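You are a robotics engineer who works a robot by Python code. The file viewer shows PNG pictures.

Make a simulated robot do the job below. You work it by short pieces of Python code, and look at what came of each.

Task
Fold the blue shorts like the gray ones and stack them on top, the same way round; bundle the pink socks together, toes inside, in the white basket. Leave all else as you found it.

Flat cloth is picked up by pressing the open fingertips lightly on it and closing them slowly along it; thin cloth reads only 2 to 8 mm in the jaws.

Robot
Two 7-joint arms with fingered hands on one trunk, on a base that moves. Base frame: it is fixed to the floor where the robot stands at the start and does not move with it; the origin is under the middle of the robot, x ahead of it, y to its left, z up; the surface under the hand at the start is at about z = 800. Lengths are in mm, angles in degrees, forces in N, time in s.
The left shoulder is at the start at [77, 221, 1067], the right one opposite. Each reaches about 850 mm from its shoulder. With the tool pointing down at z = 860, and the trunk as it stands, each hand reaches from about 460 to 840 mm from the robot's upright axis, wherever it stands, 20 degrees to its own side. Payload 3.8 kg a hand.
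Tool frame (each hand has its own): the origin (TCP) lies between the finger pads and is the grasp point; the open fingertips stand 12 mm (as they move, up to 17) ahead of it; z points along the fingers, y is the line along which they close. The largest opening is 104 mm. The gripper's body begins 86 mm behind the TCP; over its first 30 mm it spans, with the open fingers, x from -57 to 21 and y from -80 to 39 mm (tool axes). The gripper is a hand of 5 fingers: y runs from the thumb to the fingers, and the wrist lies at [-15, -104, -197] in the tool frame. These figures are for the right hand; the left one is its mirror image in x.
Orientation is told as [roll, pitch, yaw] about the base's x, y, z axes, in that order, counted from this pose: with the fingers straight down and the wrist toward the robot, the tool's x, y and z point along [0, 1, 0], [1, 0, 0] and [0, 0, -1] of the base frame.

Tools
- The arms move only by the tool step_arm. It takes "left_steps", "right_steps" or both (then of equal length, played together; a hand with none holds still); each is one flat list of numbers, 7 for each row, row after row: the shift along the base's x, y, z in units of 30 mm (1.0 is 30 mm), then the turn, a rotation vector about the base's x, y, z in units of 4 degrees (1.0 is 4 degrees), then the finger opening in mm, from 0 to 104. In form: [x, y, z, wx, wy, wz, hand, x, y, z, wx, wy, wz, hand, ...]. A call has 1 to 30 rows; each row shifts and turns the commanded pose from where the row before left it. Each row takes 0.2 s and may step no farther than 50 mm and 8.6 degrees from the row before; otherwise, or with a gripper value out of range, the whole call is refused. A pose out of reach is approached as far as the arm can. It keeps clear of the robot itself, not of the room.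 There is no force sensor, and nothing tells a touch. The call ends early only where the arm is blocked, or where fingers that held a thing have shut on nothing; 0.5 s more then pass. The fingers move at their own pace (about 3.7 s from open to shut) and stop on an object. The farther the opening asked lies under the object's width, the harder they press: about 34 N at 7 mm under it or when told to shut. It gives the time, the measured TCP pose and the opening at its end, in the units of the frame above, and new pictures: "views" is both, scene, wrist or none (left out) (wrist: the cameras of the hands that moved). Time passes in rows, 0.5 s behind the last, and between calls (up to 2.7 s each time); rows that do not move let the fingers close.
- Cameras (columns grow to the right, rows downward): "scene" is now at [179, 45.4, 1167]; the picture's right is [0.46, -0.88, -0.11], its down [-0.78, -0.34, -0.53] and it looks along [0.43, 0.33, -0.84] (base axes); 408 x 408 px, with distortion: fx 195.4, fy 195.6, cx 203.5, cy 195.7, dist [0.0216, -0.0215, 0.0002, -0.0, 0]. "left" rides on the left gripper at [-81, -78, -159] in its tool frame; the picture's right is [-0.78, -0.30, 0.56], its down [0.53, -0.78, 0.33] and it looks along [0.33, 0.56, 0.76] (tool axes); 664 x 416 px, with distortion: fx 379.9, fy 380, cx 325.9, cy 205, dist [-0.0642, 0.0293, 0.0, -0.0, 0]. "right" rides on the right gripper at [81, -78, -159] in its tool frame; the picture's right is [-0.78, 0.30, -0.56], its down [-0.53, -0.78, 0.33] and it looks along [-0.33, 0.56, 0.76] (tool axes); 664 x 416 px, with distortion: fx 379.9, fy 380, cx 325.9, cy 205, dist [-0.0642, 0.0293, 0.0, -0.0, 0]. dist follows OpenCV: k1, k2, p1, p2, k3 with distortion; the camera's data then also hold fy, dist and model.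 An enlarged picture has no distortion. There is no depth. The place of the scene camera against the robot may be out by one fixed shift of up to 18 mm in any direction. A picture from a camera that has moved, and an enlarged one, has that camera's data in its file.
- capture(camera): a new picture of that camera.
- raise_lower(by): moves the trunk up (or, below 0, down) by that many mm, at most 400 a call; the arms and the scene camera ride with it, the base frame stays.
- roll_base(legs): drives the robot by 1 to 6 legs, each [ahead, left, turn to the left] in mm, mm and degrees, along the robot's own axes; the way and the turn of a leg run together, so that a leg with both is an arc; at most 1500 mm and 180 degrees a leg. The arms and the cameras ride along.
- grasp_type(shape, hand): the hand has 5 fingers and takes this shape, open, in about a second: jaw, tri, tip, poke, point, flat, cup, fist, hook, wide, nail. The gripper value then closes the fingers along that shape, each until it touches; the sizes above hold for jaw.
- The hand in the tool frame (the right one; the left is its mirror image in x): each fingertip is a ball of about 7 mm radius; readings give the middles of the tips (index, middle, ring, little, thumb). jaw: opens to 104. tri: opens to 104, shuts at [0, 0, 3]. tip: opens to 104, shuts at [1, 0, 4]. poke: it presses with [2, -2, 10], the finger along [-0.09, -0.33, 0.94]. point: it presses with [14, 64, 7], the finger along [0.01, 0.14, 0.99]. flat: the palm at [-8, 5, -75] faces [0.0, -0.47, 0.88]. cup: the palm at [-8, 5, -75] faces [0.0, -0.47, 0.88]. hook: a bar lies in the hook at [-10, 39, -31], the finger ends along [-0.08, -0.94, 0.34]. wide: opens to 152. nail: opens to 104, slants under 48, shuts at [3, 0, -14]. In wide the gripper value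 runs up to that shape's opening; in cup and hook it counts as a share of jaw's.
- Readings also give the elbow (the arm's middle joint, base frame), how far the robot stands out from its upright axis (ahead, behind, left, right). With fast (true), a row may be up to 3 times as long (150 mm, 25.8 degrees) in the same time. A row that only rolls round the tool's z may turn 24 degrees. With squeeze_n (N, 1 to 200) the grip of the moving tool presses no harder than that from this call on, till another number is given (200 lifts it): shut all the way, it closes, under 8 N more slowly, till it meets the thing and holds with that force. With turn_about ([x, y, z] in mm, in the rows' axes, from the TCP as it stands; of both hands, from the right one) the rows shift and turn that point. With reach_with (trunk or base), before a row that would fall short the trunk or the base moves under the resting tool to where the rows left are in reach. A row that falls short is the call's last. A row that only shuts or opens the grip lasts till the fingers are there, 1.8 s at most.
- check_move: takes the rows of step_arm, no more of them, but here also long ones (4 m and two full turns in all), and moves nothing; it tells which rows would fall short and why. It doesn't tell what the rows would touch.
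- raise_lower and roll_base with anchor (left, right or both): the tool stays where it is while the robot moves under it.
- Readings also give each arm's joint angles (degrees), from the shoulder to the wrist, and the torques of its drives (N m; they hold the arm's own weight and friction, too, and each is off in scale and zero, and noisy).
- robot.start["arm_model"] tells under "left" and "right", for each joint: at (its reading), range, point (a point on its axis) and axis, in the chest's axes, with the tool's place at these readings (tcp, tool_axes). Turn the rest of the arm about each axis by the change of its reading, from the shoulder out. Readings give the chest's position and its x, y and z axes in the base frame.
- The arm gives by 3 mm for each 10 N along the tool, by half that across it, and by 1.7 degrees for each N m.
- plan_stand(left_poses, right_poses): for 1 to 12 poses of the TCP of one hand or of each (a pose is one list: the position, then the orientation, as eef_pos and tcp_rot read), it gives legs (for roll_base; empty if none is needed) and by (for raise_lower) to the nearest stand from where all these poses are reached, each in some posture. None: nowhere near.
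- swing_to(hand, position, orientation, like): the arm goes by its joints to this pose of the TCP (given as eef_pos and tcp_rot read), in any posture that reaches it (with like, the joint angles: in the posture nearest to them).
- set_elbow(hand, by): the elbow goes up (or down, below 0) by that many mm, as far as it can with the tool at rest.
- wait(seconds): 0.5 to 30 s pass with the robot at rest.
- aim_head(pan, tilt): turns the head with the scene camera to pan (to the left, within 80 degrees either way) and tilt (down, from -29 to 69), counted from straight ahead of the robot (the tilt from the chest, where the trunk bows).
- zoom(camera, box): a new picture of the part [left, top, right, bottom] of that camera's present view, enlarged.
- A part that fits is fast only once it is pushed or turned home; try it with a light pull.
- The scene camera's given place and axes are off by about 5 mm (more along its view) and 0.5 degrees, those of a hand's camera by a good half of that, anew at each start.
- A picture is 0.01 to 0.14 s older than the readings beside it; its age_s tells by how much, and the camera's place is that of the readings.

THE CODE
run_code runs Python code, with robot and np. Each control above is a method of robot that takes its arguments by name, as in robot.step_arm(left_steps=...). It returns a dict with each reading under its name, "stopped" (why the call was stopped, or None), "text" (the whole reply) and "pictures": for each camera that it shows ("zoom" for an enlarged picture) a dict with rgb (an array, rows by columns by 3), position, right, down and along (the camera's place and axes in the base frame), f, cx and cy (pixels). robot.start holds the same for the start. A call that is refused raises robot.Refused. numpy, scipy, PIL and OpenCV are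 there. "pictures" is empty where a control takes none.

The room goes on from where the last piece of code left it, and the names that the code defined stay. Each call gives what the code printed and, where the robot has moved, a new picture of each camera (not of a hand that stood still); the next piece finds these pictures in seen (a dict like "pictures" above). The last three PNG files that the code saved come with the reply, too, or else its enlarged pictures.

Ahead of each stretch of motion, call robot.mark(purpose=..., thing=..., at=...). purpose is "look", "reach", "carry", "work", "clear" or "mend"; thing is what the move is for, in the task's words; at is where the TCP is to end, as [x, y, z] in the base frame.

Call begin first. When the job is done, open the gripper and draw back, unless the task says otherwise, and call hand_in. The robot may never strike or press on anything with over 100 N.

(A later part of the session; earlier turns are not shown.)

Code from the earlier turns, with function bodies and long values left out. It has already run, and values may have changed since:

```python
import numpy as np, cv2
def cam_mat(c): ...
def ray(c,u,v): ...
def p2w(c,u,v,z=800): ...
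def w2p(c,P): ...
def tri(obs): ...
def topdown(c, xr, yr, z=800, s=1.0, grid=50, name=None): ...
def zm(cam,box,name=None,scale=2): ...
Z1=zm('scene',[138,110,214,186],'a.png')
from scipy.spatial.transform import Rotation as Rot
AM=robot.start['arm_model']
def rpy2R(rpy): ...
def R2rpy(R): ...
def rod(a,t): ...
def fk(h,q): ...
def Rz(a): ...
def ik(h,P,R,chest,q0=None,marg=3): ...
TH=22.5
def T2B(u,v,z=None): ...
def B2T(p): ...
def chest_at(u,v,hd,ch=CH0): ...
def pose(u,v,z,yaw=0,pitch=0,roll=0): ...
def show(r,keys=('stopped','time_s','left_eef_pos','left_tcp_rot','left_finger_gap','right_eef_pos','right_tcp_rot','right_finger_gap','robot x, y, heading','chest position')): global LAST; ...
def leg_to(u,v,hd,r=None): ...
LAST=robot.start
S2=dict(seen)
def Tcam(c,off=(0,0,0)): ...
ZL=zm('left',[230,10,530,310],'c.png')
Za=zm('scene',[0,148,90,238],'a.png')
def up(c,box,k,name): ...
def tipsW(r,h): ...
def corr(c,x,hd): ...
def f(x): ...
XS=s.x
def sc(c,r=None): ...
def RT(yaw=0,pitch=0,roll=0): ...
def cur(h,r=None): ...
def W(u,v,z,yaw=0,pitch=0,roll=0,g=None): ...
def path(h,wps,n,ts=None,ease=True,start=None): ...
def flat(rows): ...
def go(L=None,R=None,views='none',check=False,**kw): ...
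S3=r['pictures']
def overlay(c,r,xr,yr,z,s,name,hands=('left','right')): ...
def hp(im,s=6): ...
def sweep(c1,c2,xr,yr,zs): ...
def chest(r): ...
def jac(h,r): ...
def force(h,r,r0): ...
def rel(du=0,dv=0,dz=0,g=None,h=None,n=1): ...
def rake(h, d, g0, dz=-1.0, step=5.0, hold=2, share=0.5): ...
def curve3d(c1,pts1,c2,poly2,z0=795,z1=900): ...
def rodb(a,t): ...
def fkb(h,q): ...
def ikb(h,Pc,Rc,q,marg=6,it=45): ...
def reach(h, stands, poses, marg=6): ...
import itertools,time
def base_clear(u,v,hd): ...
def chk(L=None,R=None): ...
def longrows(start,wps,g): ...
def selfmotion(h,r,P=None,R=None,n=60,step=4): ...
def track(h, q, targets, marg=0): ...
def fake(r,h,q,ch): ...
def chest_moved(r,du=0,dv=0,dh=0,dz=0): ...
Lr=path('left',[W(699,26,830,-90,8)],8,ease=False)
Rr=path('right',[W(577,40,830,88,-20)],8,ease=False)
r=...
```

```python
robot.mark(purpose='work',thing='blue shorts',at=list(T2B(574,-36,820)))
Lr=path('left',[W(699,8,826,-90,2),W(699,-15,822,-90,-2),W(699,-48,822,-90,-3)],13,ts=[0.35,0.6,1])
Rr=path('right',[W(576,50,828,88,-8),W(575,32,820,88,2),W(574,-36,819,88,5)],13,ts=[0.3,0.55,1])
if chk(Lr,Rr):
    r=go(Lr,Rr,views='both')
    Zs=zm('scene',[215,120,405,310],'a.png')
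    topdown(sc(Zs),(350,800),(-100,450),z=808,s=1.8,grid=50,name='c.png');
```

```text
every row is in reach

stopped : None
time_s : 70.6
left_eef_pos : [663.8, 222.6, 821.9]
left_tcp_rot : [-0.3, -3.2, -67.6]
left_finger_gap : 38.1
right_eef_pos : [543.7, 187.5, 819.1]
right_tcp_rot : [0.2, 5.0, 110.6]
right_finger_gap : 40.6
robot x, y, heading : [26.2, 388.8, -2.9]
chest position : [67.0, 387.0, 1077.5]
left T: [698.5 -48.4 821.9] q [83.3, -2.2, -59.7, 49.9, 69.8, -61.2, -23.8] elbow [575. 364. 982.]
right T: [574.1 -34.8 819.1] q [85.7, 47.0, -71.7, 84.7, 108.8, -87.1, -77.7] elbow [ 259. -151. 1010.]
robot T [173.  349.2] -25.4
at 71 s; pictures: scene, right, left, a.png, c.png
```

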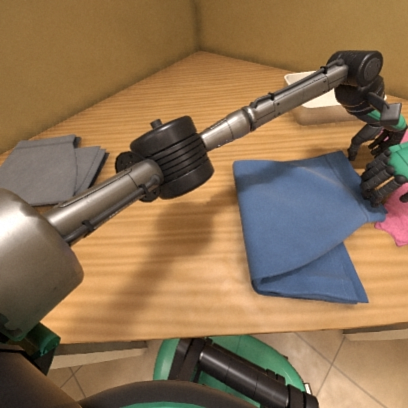

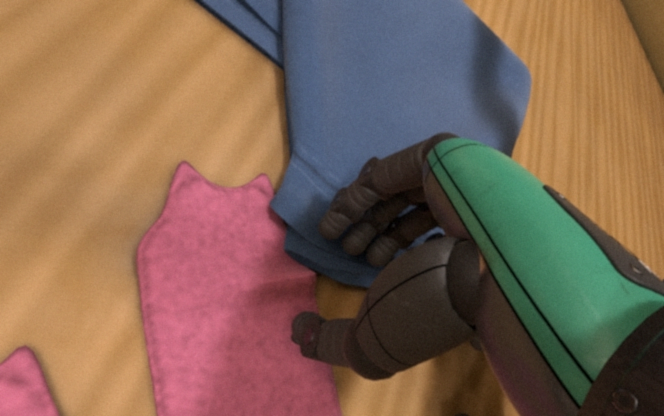

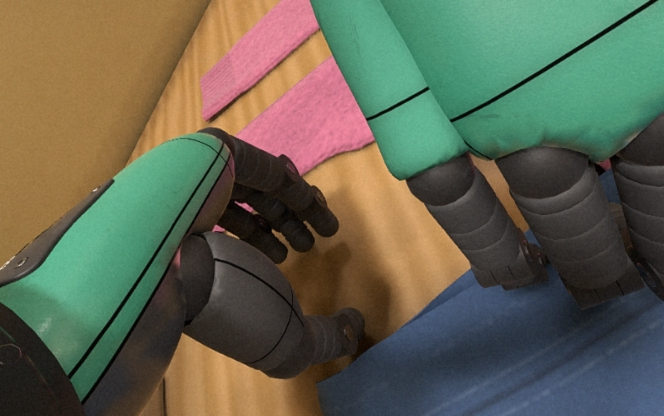

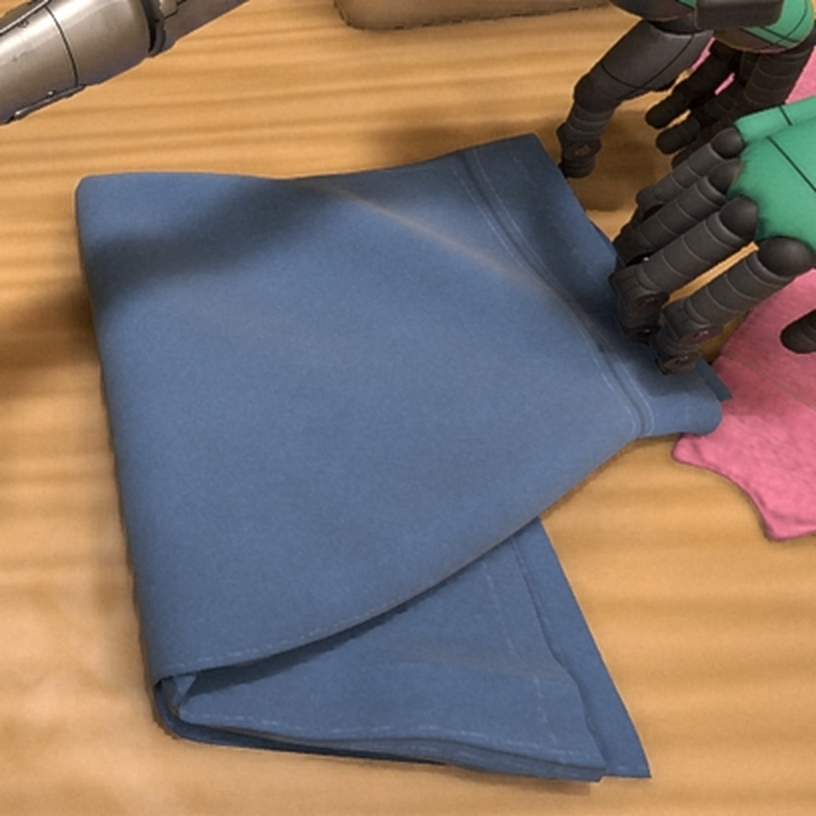

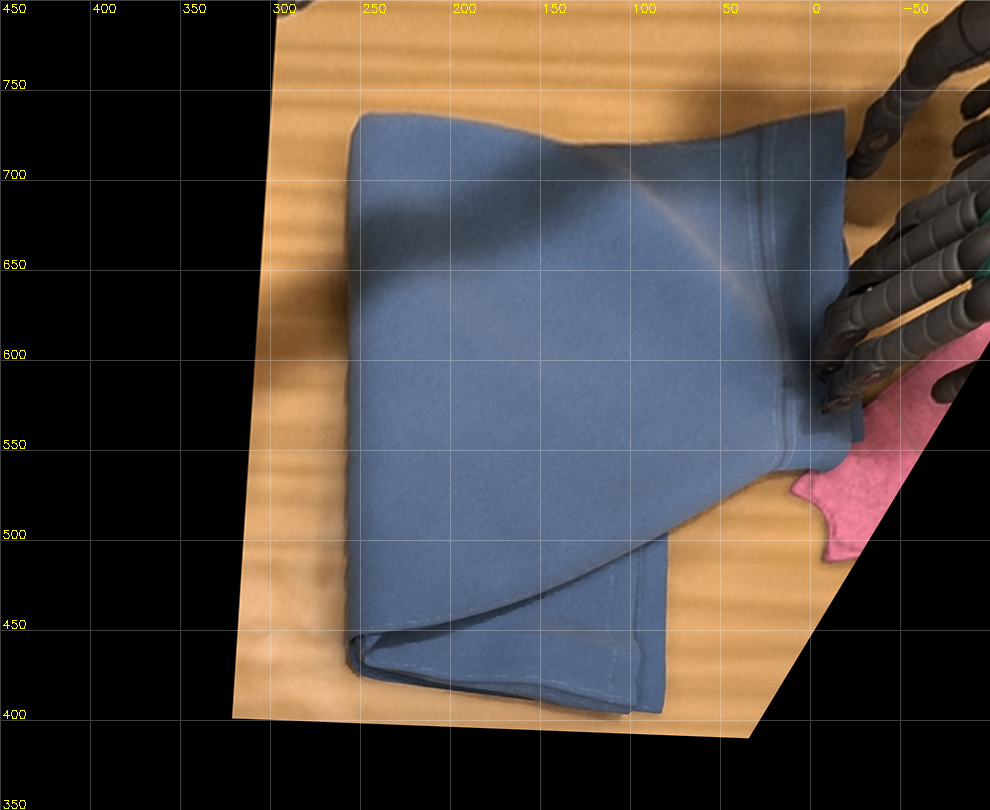

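```python
robot.mark(purpose='reach',thing='blue shorts',at=list(T2B(478,235,815)))
ts=[0.14,0.55,0.86,1]
Lr=path('left',[W(698,-46,860,-90,-3),W(708,110,895,-90,-5),W(706,222,880,-90,-8),W(705,235,856,-90,-9,g=50)],28,ts=ts)
for ye in (-72,-65,-58):
    Rr=path('right',[W(570,-34,858,72,3),W(515,90,900,0,0),W(482,215,882,ye+16,-7),W(478,236,856,ye,-9,g=50)],28,ts=ts)
    ok=chk(Lr,Rr)
    print(ye); 
    ok2=chk(None,Rr+longrows(W(478,236,856,ye,-9)[:2],[W(478,236,812,ye,-9),W(483,215,812,ye,-9)],50))
    if ok and ok2: break
```

```text
right hand would fall short: row 17 (row 17: joint 4 at its end (1 is at the shoulder); short by 8.0 mm and 3.0 degrees; another posture of the arm reaches the last pose; with reach_with the robot looks for a place from which the rows are in reach)

-72
right hand would fall short: row 17 (row 17: joint 4 at its end (1 is at the shoulder); short by 8.0 mm and 3.0 degrees; another posture of the arm reaches the last pose; with reach_with the robot looks for a place from which the rows are in reach)

right hand would fall short: row 17, 18 (row 17: joint 4 at its end (1 is at the shoulder); short by 11.0 mm and 4.0 degrees; another posture of the arm reaches the last pose; with reach_with the robot looks for a place from which the rows are in reach)

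-65
right hand would fall short: row 17, 18 (row 17: joint 4 at its end (1 is at the shoulder); short by 11.0 mm and 4.0 degrees; another posture of the arm reaches the last pose; with reach_with the robot looks for a place from which the rows are in reach)

right hand would fall short: row 17, 18 (row 17: joint 4 at its end (1 is at the shoulder); short by 11.0 mm and 3.0 degrees; another posture of the arm reaches the last pose; with reach_with the robot looks for a place from which the rows are in reach)

-58
right hand would fall short: row 17, 18 (row 17: joint 4 at its end (1 is at the shoulder); short by 11.0 mm and 3.0 degrees; the last pose is in reach with the trunk moved by -50.0 mm; with reach_with the robot looks for a place from which the rows are in reach)
at 71 s; pictures: scene
```

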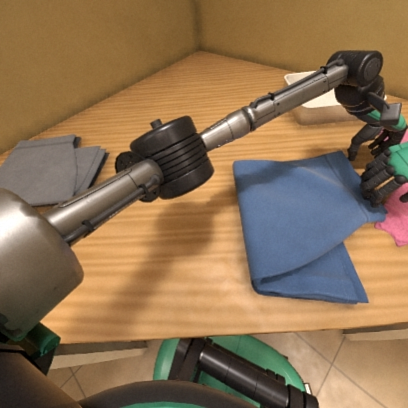

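```python
for ye in (-72,-65,-58):
    Lr=path('left',[W(700,-44,860,-90,-3),W(722,150,895,-90,-5),W(708,226,880,-90,-8),W(705,235,856,-90,-9,g=50)],28,ts=ts)
    Rr=path('right',[W(570,-32,858,72,3),W(545,140,890,2,0),W(495,222,880,ye+16,-7),W(478,236,856,ye,-9,g=50)],28,ts=ts)
    print(ye); ok=chk(Lr,Rr)
    ok2=chk(None,Rr+longrows(W(478,236,856,ye,-9)[:2],[W(478,236,812,ye,-9),W(483,215,812,ye,-9)],50))
    if ok and ok2: break
q=np.array(LAST['right_joint angles']); p,R=cur('right'); tg=[]
for x in Rr:
    p=p+np.array(x[:3])*30; R=Rot.from_rotvec(np.radians(np.array(x[3:6])*4)).as_matrix()@R; tg.append((chest(LAST),p,R))
for x in track('right',q,tg)[3::4]: print(x[0].round(),x[1].round(1),x[2].round())
```

```text
-72
every row is in reach

every row is in reach

[ 87.  51. -70.  90. 110. -83. -66.] 0.0 [ 240. -160. 1019.]
[ 87.  59. -69. 104. 105. -71. -40.] 0.0 [ 204. -170. 1028.]
[ 91.  59. -74. 126.  78. -64.  16.] 0.0 [ 206. -171. 1039.]
[ 95.  42. -79. 137.  53. -88.  73.] 0.0 [ 289. -142. 1038.]
[ 105.   17.  -90.  134.   57. -115.  121.] 0.0 [ 385.  -61. 1077.]
[ 119.    1.  -99.  125.   81. -115.  155.] 0.0 [ 416.   16. 1144.]
[ 120.   -6. -103.  119.   89. -115.  168.] 0.0 [ 426.   48. 1143.]
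at 71 s; pictures: scene
```

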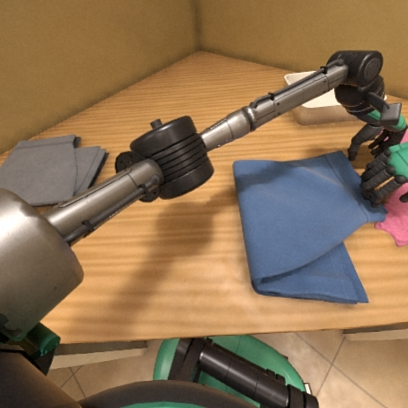

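```python
ye=-60
Lr=path('left',[W(700,-44,860,-90,-3),W(722,150,895,-90,-5),W(708,226,880,-90,-8),W(705,235,856,-90,-9,g=50)],27,ts=ts)
Rr=path('right',[W(570,-32,858,73,3),W(545,140,890,6,0),W(495,222,880,ye+16,-7),W(479,238,856,ye,-9,g=50)],27,ts=ts)
if chk(Lr,Rr):
    r=go(Lr,Rr,views='both'); ra=r
    S5=r['pictures']
    overlay(Tcam(S5['left']),r,(500,850),(50,400),808,2.6,'a.png')
    overlay(Tcam(S5['right']),r,(350,700),(50,400),808,2.6,'b.png')
```

```text
every row is in reach

stopped : None
time_s : 76.4
left_eef_pos : [561.3, 486.7, 855.9]
left_tcp_rot : [0.1, -8.8, -67.5]
left_finger_gap : 49.0
right_eef_pos : [351.7, 402.7, 855.9]
right_tcp_rot : [0.3, -8.9, -37.4]
right_finger_gap : 49.0
robot x, y, heading : [26.2, 388.8, -2.9]
chest position : [67.3, 387.0, 1077.2]
left T: [704.8 234.9 855.9] q [61.3, 54.1, -44.4, 109.1, 87.9, -63.0, -24.0] elbow [574. 653. 957.]
right T: [479.  237.5 855.9] q [117.9, -2.5, -101.6, 125.2, 79.1, -115.2, 159.2] elbow [ 425.   32. 1134.]
robot T [173.  349.2] -25.4
at 76 s; pictures: scene, right, left, a.png, b.png
```

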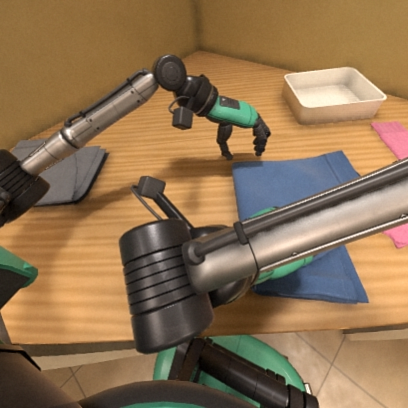

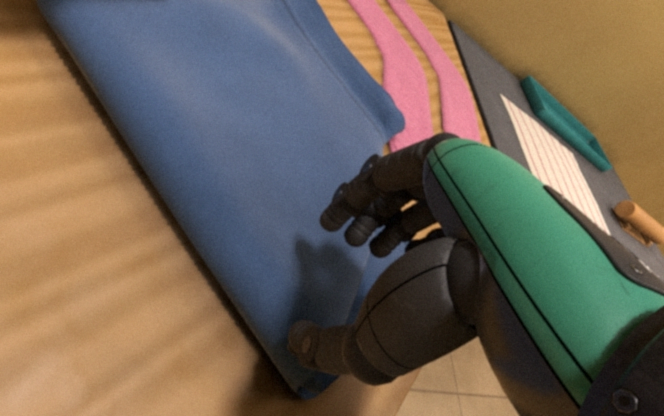

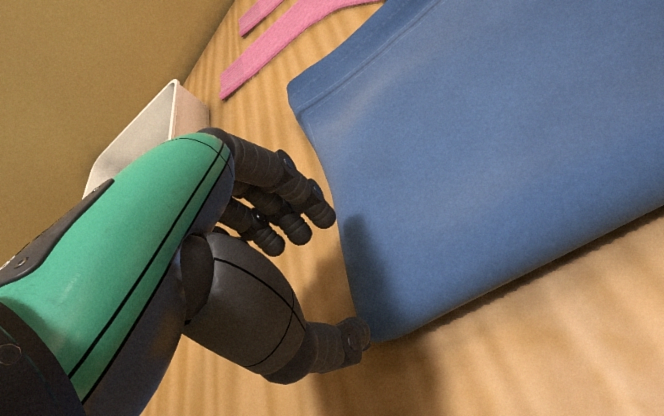

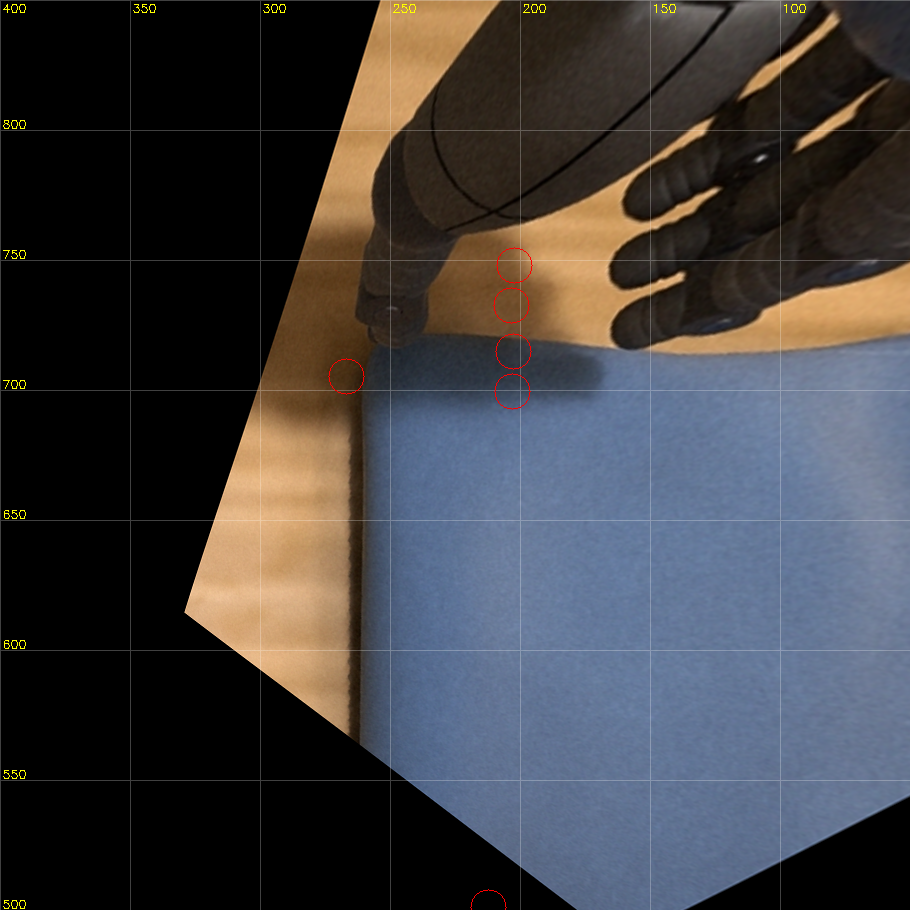

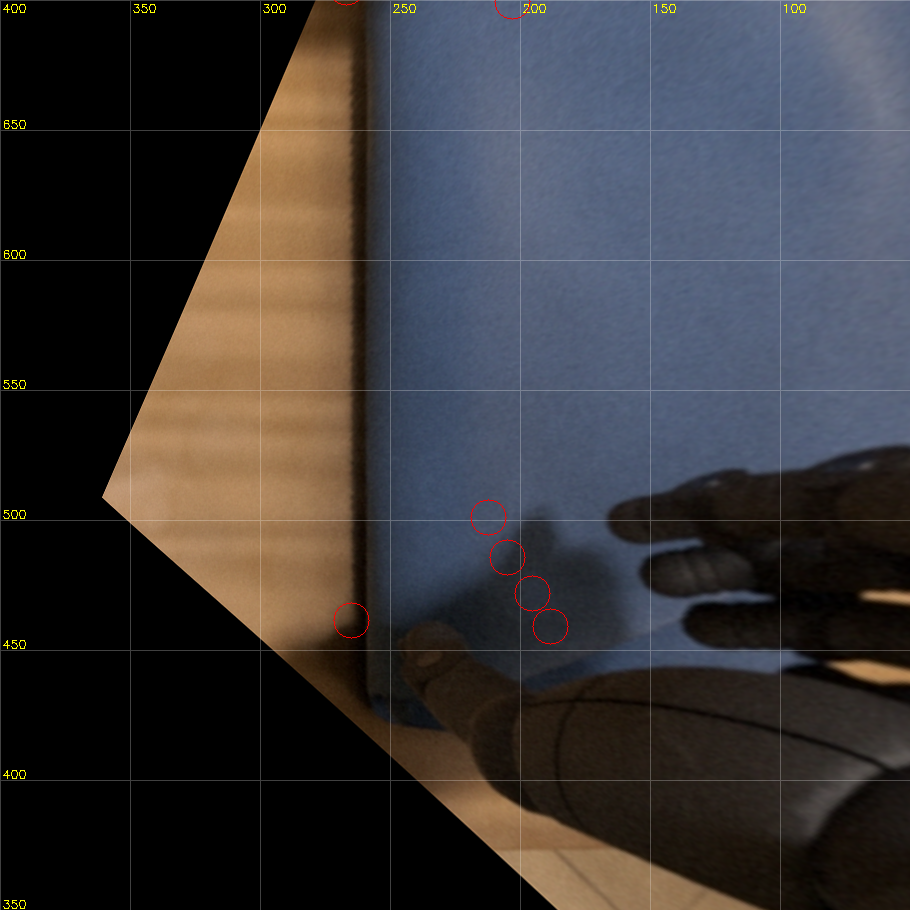

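```python
Lr=path('left',[W(691,240,830,-90,-9),W(691,239,809.5,-90,-9)],7,ts=[0.55,1]); Rr=path('right',[W(483,243,830,ye,-9),W(483,242,809.5,ye,-9)],7,ts=[0.55,1])
if chk(Lr,Rr):
    rb=go(Lr,Rr)
    for h in('left','right'): print(h,force(h,rb,ra),np.array([B2T(p) for p in tipsW(rb,h)]).round(1))
    zm('left',[230,170,480,400],'a.png',1);zm('right',[200,170,450,416],'b.png',1);
```

```text
every row is in reach

stopped : None
time_s : 78.2
left_eef_pos : [546.1, 486.0, 815.7]
left_tcp_rot : [0.2, -9.1, -67.5]
left_finger_gap : 49.7
right_eef_pos : [352.4, 409.1, 813.5]
right_tcp_rot : [0.1, -8.4, -37.8]
right_finger_gap : 50.0
robot x, y, heading : [26.2, 388.9, -2.9]
chest position : [65.3, 386.8, 1077.6]
left T: [690.5 240.  815.7] q [55.5, 56.0, -45.7, 111.1, 85.7, -57.4, -25.6] elbow [560. 665. 947.]
right T: [482.1 243.1 813.5] q [110.7, -4.3, -106.2, 122.0, 72.2, -115.0, 159.9] elbow [ 433.   38. 1096.]
robot T [173.  349.3] -25.4
left [ 1.7  1.2 12. ] [[684.9 208.1 817.1]
 [700.6 207.9 816.6]
 [718.1 208.5 820.2]
 [733.7 207.5 833. ]
 [690.7 271.8 807.7]]
right [ 1.5 -0.1 10. ] [[503.7 217.6 814.1]
 [489.2 209.1 814.3]
 [474.5 200.9 818.6]
 [462.  193.8 829.9]
 [467.3 271.  806.1]]
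at 78 s; pictures: scene, right, left, a.png, b.png
```

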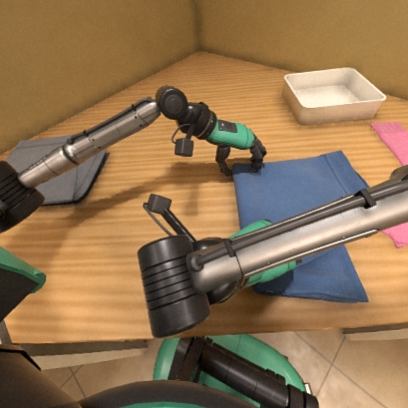

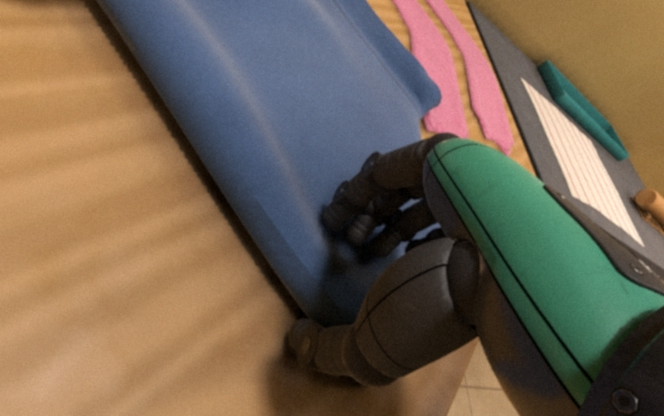

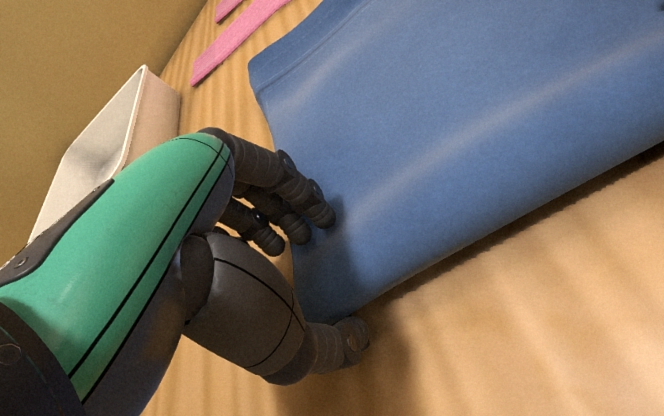

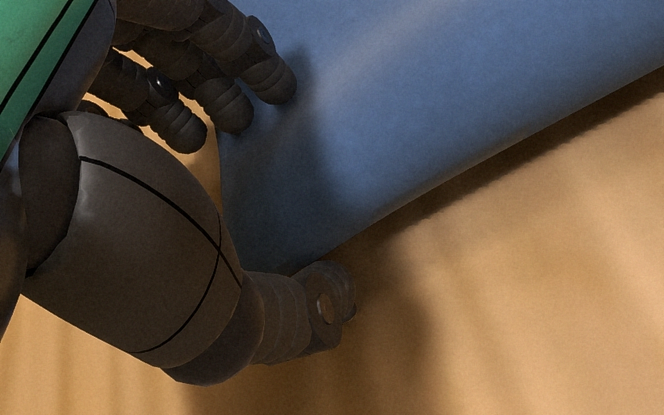

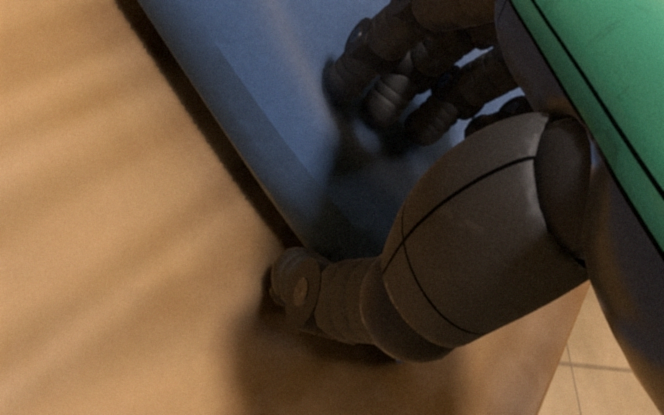

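```python
def add_turn(rows,axis,deg,n):
    for x in rows[:n]:
        for k in range(3): x[3+k]+=axis[k]*deg/n/4
    return rows
Lr=rake('left',(0,-1),50,dz=0,share=0.42,hold=5)
Rr=rake('right',(np.cos(np.radians(ye)),np.sin(np.radians(ye))),50,dz=0,share=0.42,hold=5)
Lr=add_turn(Lr,Rz(TH-90)@np.array([0,1,0]),-7,8)
R2=add_turn([list(x) for x in Rr],Rz(TH+ye)@np.array([0,1,0]),-6,8)
if chk(Lr,R2): Rr=R2
rd=go(Lr,Rr)
for h in('left','right'): print(h,force(h,rd,ra),rd[h+'_fingertips'])
zm('left',[230,170,480,400],'a.png',2);zm('right',[200,150,450,380],'b.png',2);
```

```text
every row is in reach

stopped : None
time_s : 81.5
left_eef_pos : [553.8, 468.8, 813.2]
left_tcp_rot : [-0.1, -16.6, -67.5]
left_finger_gap : 7.3
right_eef_pos : [367.5, 396.4, 812.5]
right_tcp_rot : [-0.2, -15.1, -37.6]
right_finger_gap : 10.8
robot x, y, heading : [26.2, 388.8, -2.9]
chest position : [66.6, 386.7, 1075.6]
left T: [691.  221.2 813.2] q [51.4, 55.2, -43.5, 110.4, 89.1, -50.3, -30.4] elbow [554. 666. 934.]
right T: [491.2 225.6 812.5] q [115.1, -7.2, -110.5, 121.3, 72.8, -115.3, 161.5] elbow [ 434.   53. 1112.]
robot T [173.  349.2] -25.4
left [ 2.8 -0.5  6.9] [[-4.4, 15.1, 4.9], [10.8, 10.9, 3.6], [28.2, 6.4, 0.0], [43.0, 8.3, -12.1], [-4.1, -2.8, -0.6]]
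right [-1.2 -2.   9.6] [[15.1, 13.9, 4.3], [-10.6, 13.8, 3.9], [-28.2, 10.4, 0.3], [-41.6, 9.8, -12.6], [5.7, -3.0, -0.9]]
at 82 s; pictures: scene, right, left, a.png, b.png
```

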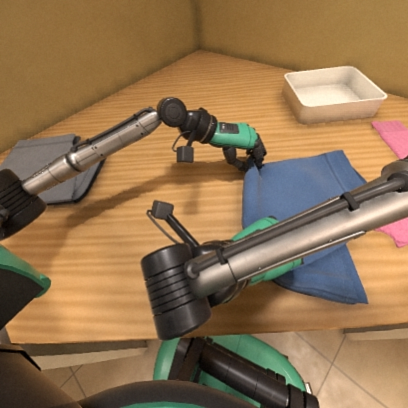

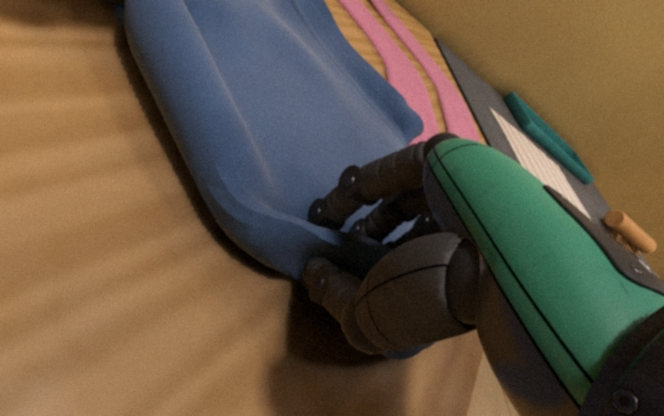

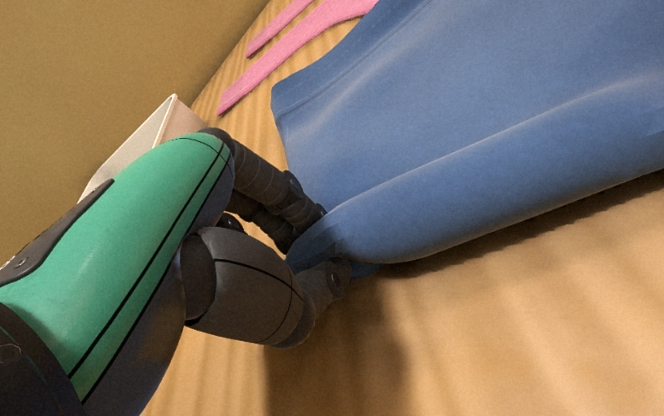

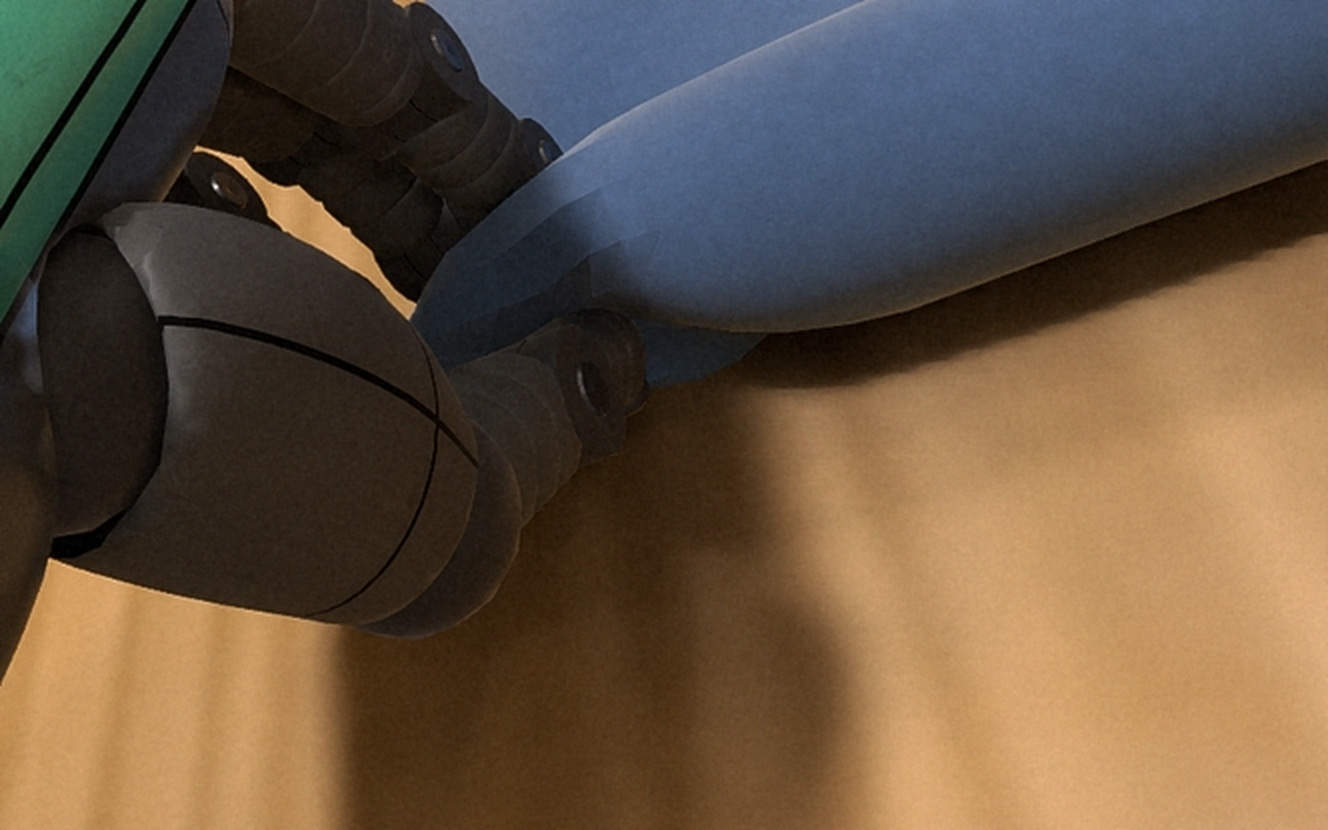

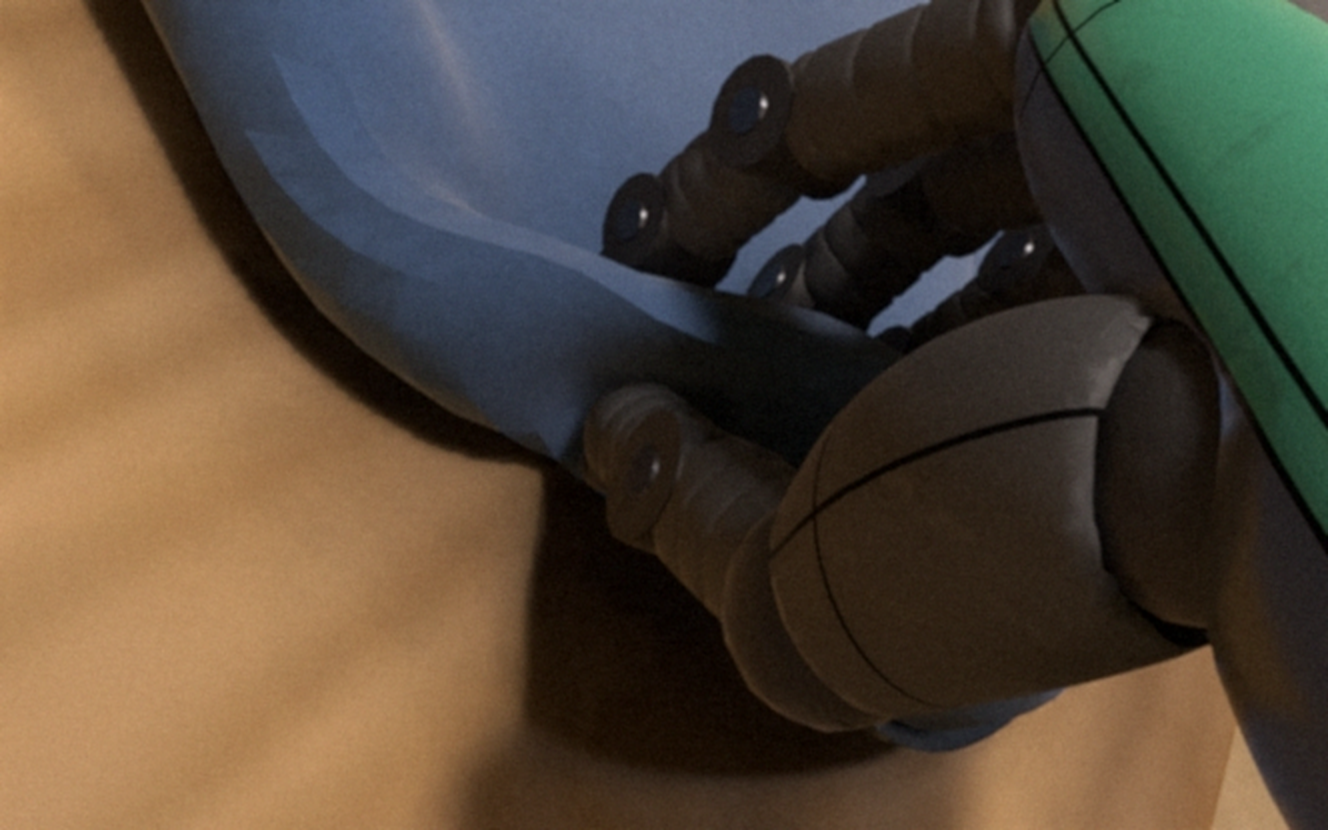

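```python
rS2={'robot x, y, heading':[122.5,335.1,23.8]}; rS1={'robot x, y, heading':[2.2,2.2,-0.2]}
cZa=Tcam(corr(Za,XS,23.8)); cZ1=Tcam(corr(Z1,XS,-0.2)); cZL=Tcam(ZL); cS2L=Tcam(S2['left'])
for n,o in [('waist right',[(cZa,450/2,68/2),(cZL,528/2,151/2)]),('hem1',[(cZa,660/2,211/2),(cZL,766/2,89/2),(cZ1,755/2,364/2)]),('hem2',[(cZa,707/2,248/2),(cZL,823/2,79/2),(cZ1,772/2,388/2)]),('near right',[(cZa,213/2,768/2),(cZL,1004/2,447/2),(cZ1,437/2,568/2)]),('black waist',[(cZa,503/2,96/2),(cZL,549/2,155/2),(cZ1,700/2,303/2)])]:
    P,res=tri(o); print(n,P.round(1),np.round(res,1))
for zz in(825,830,835,840):
    print(zz,'near left',p2w(cZ1,42/2,478/2,zz).round(),'far left',p2w(cZ1,418/2,251/2,zz).round(),'left edge (hand cam)',p2w(cZL,295/2,565/2,zz).round(),p2w(cZL,307/2,635/2,zz).round(),'near edge',p2w(cZL,450/2,785/2,zz).round())
print('wall',[p2w(cZL,a/2,b/2,800).round() for a,b in((405,0),(330,180),(268,335))],[p2w(Tcam(S3['left']),a,b,800).round() for a,b in((222,0),(165,135))],p2w(cZ1,78/2,362/2,800).round())
```

```text
waist right [902.3 730.2 824.2] [2.2 2.2]
hem1 [835.9 631.7 820.9] [0.6 2.9 2.5]
hem2 [822.9 612.7 818.1] [0.5 2.9 2.5]
near right [640.5 641.6 825.5] [0.8 1.4 1.6]
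black waist [907.4 725.3 808.1] [1.9 4.  2.5]
825 near left [635. 909. 825.] far left [892. 909. 825.] left edge (hand cam) [779. 921. 825.] [740. 923. 825.] near edge [639. 870. 825.]
830 near left [629. 897. 830.] far left [883. 897. 830.] left edge (hand cam) [774. 917. 830.] [736. 919. 830.] near edge [637. 867. 830.]
835 near left [623. 885. 835.] far left [873. 886. 835.] left edge (hand cam) [770. 913. 835.] [732. 915. 835.] near edge [634. 864. 835.]
840 near left [617. 874. 840.] far left [864. 874. 840.] left edge (hand cam) [765. 909. 840.] [728. 911. 840.] near edge [632. 860. 840.]
wall [array([1133.,  761.,  800.]), array([1040.,  852.,  800.]), array([963., 925., 800.])] [array([1320.,  567.,  800.]), array([1171.,  698.,  800.])] [ 771. 1077.  800.]
at 82 s; pictures: none, as the robot has not moved
```

```python
def Ry(a): return rod(np.array([0,1.,0]),np.radians(a))
pL,RL=cur('left'); pR,RR=cur('right')
F0=Rz(TH-90); HL=F0.T@RL; HR=F0.T@RR; SEP=203.
def PK(u,v,z,psi,tau=0,g=None,ryaw=0,sep=None):
    F=Rz(TH+psi); c=T2B(u,v,z); s=(sep or SEP)/2
    return (c+F@np.array([0,s,0]),F@Ry(tau)@HL,g),(c+F@np.array([0,-s,0]),F@Ry(tau)@Rz(ryaw)@HR,g)
lay=[PK(895,790,1075,0,-35),PK(860,790,1020,0,-35),PK(760,790,930,0,-28),PK(678,790,860,0,-20),PK(600,790,870,0,-20)]
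stands=[s for s in itertools.product((40,100,160,190,220,240),(260,290,320,350,400,500,560,620),(0,5,10,15,20,25,30,35),(0,)) if min(base_clear(*s[:3]))>25]
eL=reach('left',stands,[w[0] for w in lay],marg=8); eR=reach('right',stands,[w[1] for w in lay],marg=8)
for s,a,b in zip(stands,eL,eR):
    if a.max()<3 and b.max()<3:
        cp,cR=chest_at(*s[:3]); d=[]
        for k,h in enumerate(('left','right')):
            w=lay[0][k]; wr=w[0]+w[1]@np.array([15 if h=='left' else -15,-104,-197.]); sh=cp+cR@np.array(AM[h]['point'][1]); d.append(round(np.linalg.norm(wr-sh)))
        print(s,base_clear(*s[:3]),d)
```

```text
(40, 560, 5, 0) [135, 44, 456, 489] [593, 622]
(40, 560, 10, 0) [142, 55, 473, 507] [611, 601]
(40, 620, 0, 0) [125, 30, 500, 530] [565, 620]
(40, 620, 5, 0) [130, 38, 514, 549] [583, 600]
(40, 620, 10, 0) [131, 45, 532, 566] [603, 580]
(40, 620, 15, 0) [130, 48, 550, 577] [623, 560]
(100, 400, 15, 0) [129, 47, 322, 349] [624, 615]
(100, 500, 20, 0) [110, 34, 429, 447] [606, 537]
(160, 350, 20, 0) [105, 29, 267, 285] [613, 587]
(160, 400, 25, 0) [102, 33, 317, 326] [607, 531]
(190, 320, 25, 0) [108, 39, 231, 241] [622, 570]
(190, 350, 25, 0) [96, 27, 259, 268] [606, 547]
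(190, 350, 30, 0) [112, 50, 256, 256] [624, 527]
(190, 400, 35, 0) [97, 42, 289, 281] [619, 470]
(220, 290, 25, 0) [94, 31, 192, 201] [616, 577]
(220, 320, 30, 0) [101, 39, 215, 215] [616, 533]
(220, 350, 35, 0) [101, 46, 231, 223] [618, 488]
(240, 290, 30, 0) [99, 38, 179, 179] [618, 547]
(240, 320, 35, 0) [102, 47, 195, 187] [618, 502]
(240, 350, 35, 0) [85, 30, 219, 212] [601, 477]
at 82 s; pictures: none, as the robot has not moved
```

```python
def ppath(pks,n,ts=None,start=None,**kw):
    if ts is None:
        c0=(cur('left')[0]+cur('right')[0])/2 if start is None else (start[0][0]+start[1][0])/2
        C=[c0]+[(a[0]+b[0])/2 for a,b in pks]; d=np.linalg.norm(np.diff(C,axis=0),axis=1)+1e-3; ts=np.cumsum(d)/d.sum()
    return (path('left',[a for a,b in pks],n,ts=ts,start=None if start is None else start[0][:2],**kw),path('right',[b for a,b in pks],n,ts=ts,start=None if start is None else start[1][:2],**kw))
for pks in ([PK(593,222,860,-88,0),PK(620,215,950,-78,-5),PK(665,205,1040,-62,-15),PK(720,200,1125,-42,-28)],
            [PK(595,222,860,-87,0,ryaw=3),PK(630,210,950,-74,0,ryaw=8),PK(680,195,1040,-55,-8,ryaw=10),PK(730,190,1125,-35,-25,ryaw=10)]):
    Lr,Rr=ppath(pks,16)
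    if chk(Lr,Rr): break
def arc_clear(a,b,n=20):
    th=b[2]-a[2]; d=np.array([b[0]-a[0],b[1]-a[1],0.]); w=Rz(-a[2]-th/2)@d/np.sinc(np.radians(th/2)/np.pi); out=[]
    for t in np.linspace(0,1,n):
        p=np.array([a[0],a[1],0])+Rz(a[2]+th*t/2)@w*t*np.sinc(np.radians(th*t/2)/np.pi); out.append(min(base_clear(p[0],p[1],a[2]+th*t)))
    return out
print(arc_clear((173,349,-25.4),(42,620,6)))
print(arc_clear((173,349,-25.4),(40,440,-5)),arc_clear((40,440,-5),(42,620,6)))
```

```text
every row is in reach

[66, 53, 38, 21, 3, -15, -30, -30, -30, -30, -30, -30, -30, -30, -28, -13, 0, 13, 26, 38]
[66, 63, 60, 56, 50, 44, 38, 32, 25, 18, 11, 9, 12, 8, 1, -5, -12, -18, -10, 4] [4, 7, 9, 12, 15, 17, 19, 22, 24, 25, 27, 29, 31, 32, 33, 34, 35, 36, 37, 38]
at 82 s; pictures: scene
```

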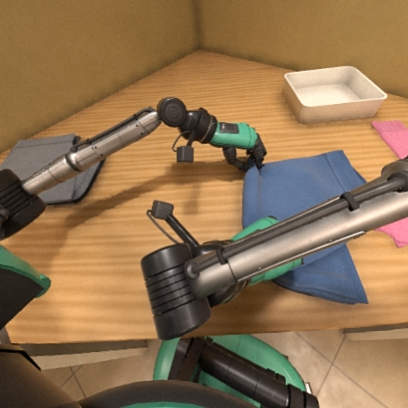

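```python
robot.mark(purpose='carry',thing='blue shorts',at=list(T2B(678,690,860)))
r=go(Lr,Rr,views='both')
```

```text
stopped : None
time_s : 85.9
left_eef_pos : [622.8, 556.1, 1121.8]
left_tcp_rot : [0.2, -44.1, -19.7]
left_finger_gap : 4.5
right_eef_pos : [555.6, 365.3, 1122.1]
right_tcp_rot : [-17.9, -38.5, 18.2]
right_finger_gap : 6.6
robot x, y, heading : [26.2, 388.8, -2.9]
chest position : [68.0, 386.8, 1076.0]
left T: [ 788.2  275.4 1121.8] q [69.0, 64.5, -27.2, 125.9, 48.2, -55.6, 39.0] elbow [ 565.  694. 1010.]
right T: [ 653.1  124.9 1122.1] q [149.2, 31.5, -103.7, 124.5, 49.2, -76.2, 83.7] elbow [ 268.  -82. 1250.]
robot T [173.  349.2] -25.4
at 86 s; pictures: scene, right, left
```

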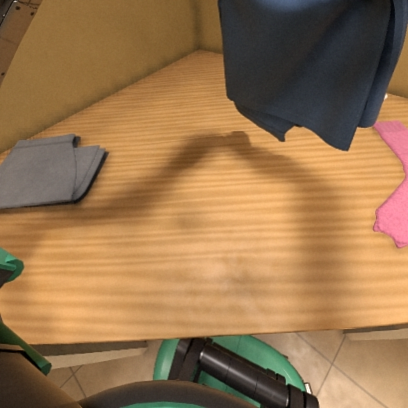

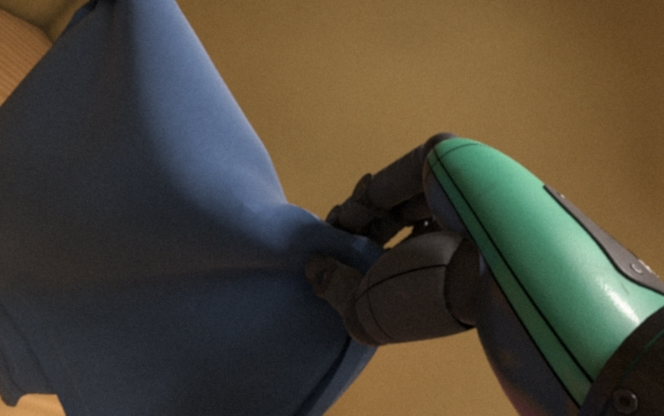

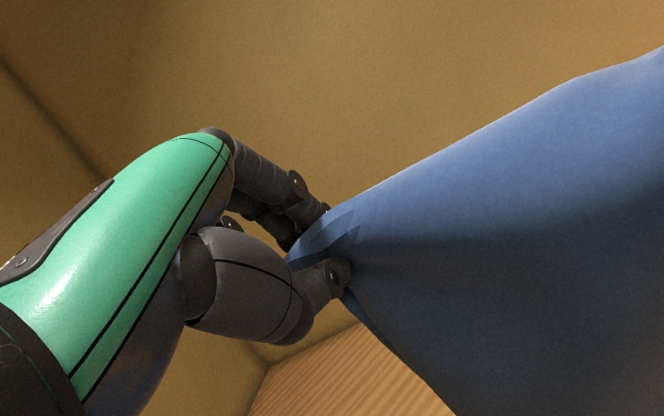

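```python
for mid in ((0,400,-8),(-10,390,-10),(0,380,-12),(10,370,-15)):
    print(mid,min(arc_clear((173,349,-25.4),mid)),min(arc_clear(mid,(42,620,6))))
robot.aim_head(pan=62,tilt=26)
Zs=zm('scene',[0,100,260,360],'a.png')
```

```text
(0, 400, -8) 36 29
(-10, 390, -10) 53 28
(0, 380, -12) 63 13
(10, 370, -15) 66 -4
at 90 s; pictures: scene, a.png
```

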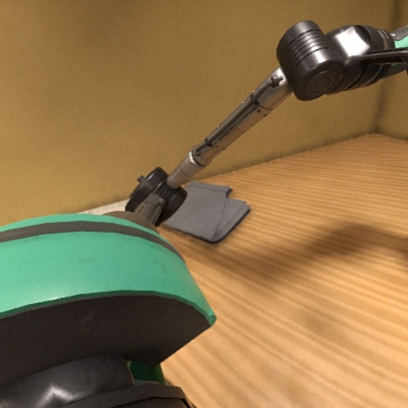

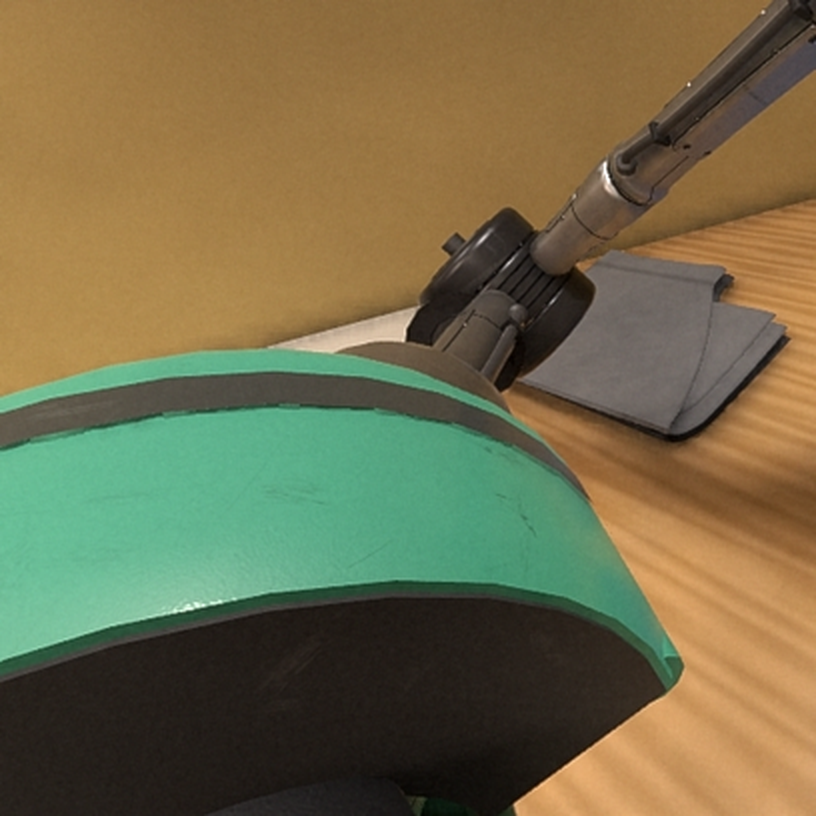

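```python
mid=(-15,410,-4)
print(min(arc_clear((173,349,-25.4),mid)),min(arc_clear(mid,(42,620,6))))
robot.aim_head(pan=32,tilt=26)
r=robot.roll_base(legs=[leg_to(*mid)]); show(r); print(r['text'][-80:])
Zs=zm('scene',[0,100,260,360],'a.png')
```

```text
24 38
stopped : None
time_s : 93.1
left_eef_pos : [319.7, 747.5, 1122.8]
left_tcp_rot : [-0.2, -44.4, 2.3]
left_finger_gap : 4.5
right_eef_pos : [327.6, 544.8, 1123.6]
right_tcp_rot : [-17.9, -38.6, 40.1]
right_finger_gap : 5.9
robot x, y, heading : [-162.5, 370.8, 19.2]
chest position : [-132.7, 384.4, 1076.1]
left T: [ 581.4  568.3 1122.8] q [68.7, 64.5, -27.1, 125.8, 48.2, -55.2, 39.2] elbow [ 221.  873. 1010.]
right T: [ 511.1  378.  1123.6] q [149.3, 31.6, -103.7, 124.6, 49.2, -76.2, 83.7] elbow [ 233.   42. 1250.]
robot T [ -8.2 404.8] -3.3
0.3268, 0.9451, -0.0005], [0.2225, 0.0774, 0.9718]]
head pan, tilt: [32.0, 26.0]
at 93 s; pictures: scene, right, left, a.png
```

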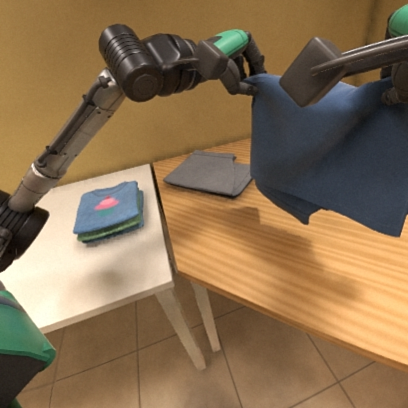

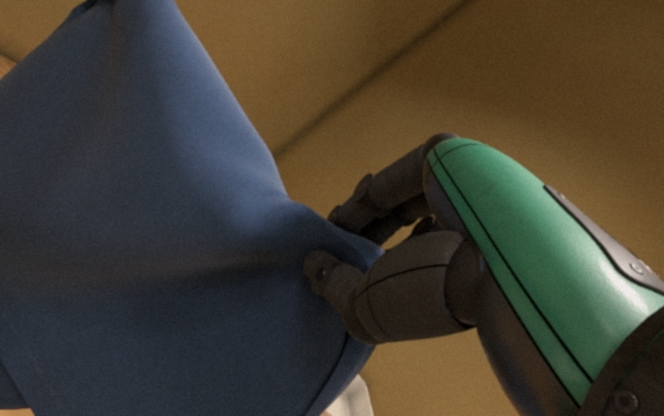

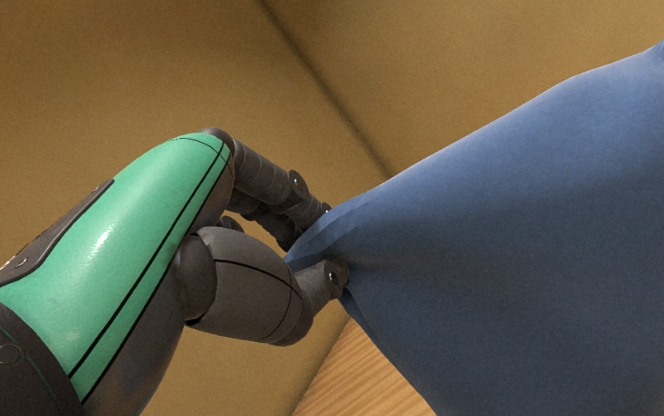

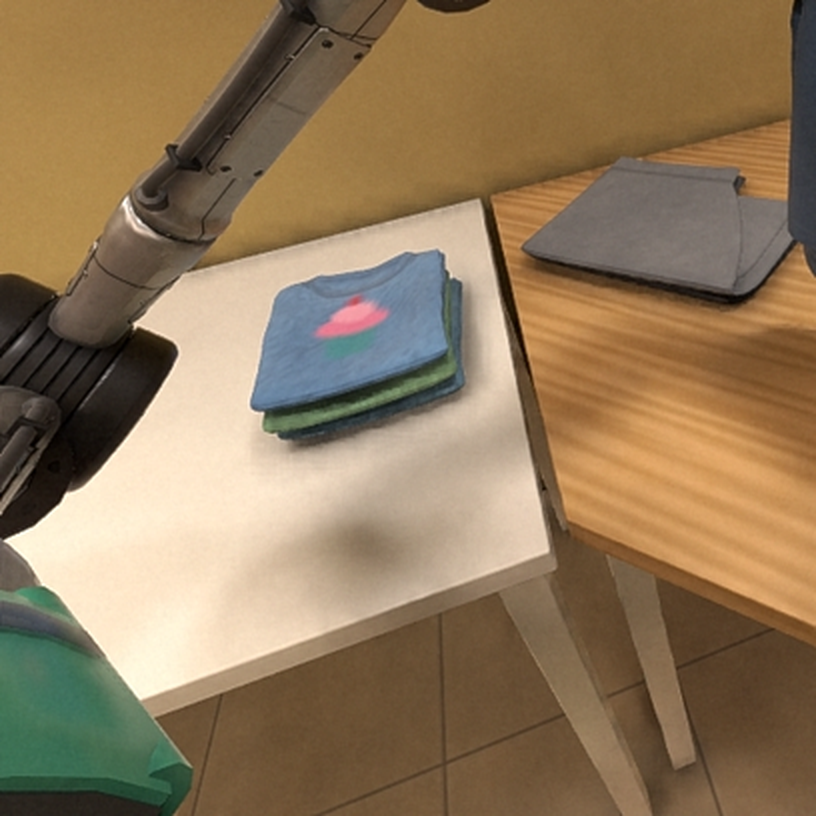

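```python
c=sc(Zs); print('white corner',p2w(c,552/2,553/2,800).round(),p2w(c,140/2,700/2,800).round(),'leg',p2w(sc(r['pictures']['scene']),200,369,0).round(),'shirts',[p2w(c,a/2,b/2,845).round() for a,b in((252,408),(447,352),(442,252),(280,290))])
print('gray',[p2w(c,a/2,b/2,825).round() for a,b in((522,249),(735,290),(620,158),(740,170))])
print(arc_clear((-8,405,-3.3),(40,620,6)))
robot.aim_head(pan=10,tilt=26)
r=robot.roll_base(legs=[leg_to(40,620,6)]); show(r); print(r['text'][-80:])
```

```text
white corner [341. 668. 800.] [145. 861. 800.] leg [325. 717.   0.] shirts [array([325., 974., 845.]), array([447., 852., 845.]), array([579., 984., 845.]), array([ 456., 1121.,  845.])]
gray [array([638., 916., 825.]), array([644., 644., 825.]), array([892., 924., 825.]), array([896., 735., 825.])]
[62, 59, 59, 59, 58, 58, 57, 57, 56, 55, 54, 53, 52, 50, 49, 47, 46, 44, 42, 40]
stopped : None
time_s : 99.8
left_eef_pos : [213.1, 1044.1, 1121.0]
left_tcp_rot : [-0.3, -44.2, 12.0]
left_finger_gap : 4.5
right_eef_pos : [254.6, 845.8, 1121.9]
right_tcp_rot : [-18.0, -38.4, 49.8]
right_finger_gap : 5.6
robot x, y, heading : [-207.3, 588.2, 28.6]
chest position : [-172.3, 609.9, 1075.9]
left T: [ 596.4  883.1 1121. ] q [68.7, 64.5, -27.1, 125.8, 48.2, -55.2, 39.2] elbow [ 188. 1122. 1009.]
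right T: [ 558.9  684.  1121.9] q [149.2, 31.6, -103.7, 124.6, 49.2, -76.2, 83.7] elbow [ 339.  306. 1250.]
robot T [ 33.6 622.8] 6.1
0.4806, 0.8769, -0.0014], [0.2079, 0.1155, 0.9713]]
head pan, tilt: [10.0, 26.0]
at 100 s; pictures: scene, right, left
```

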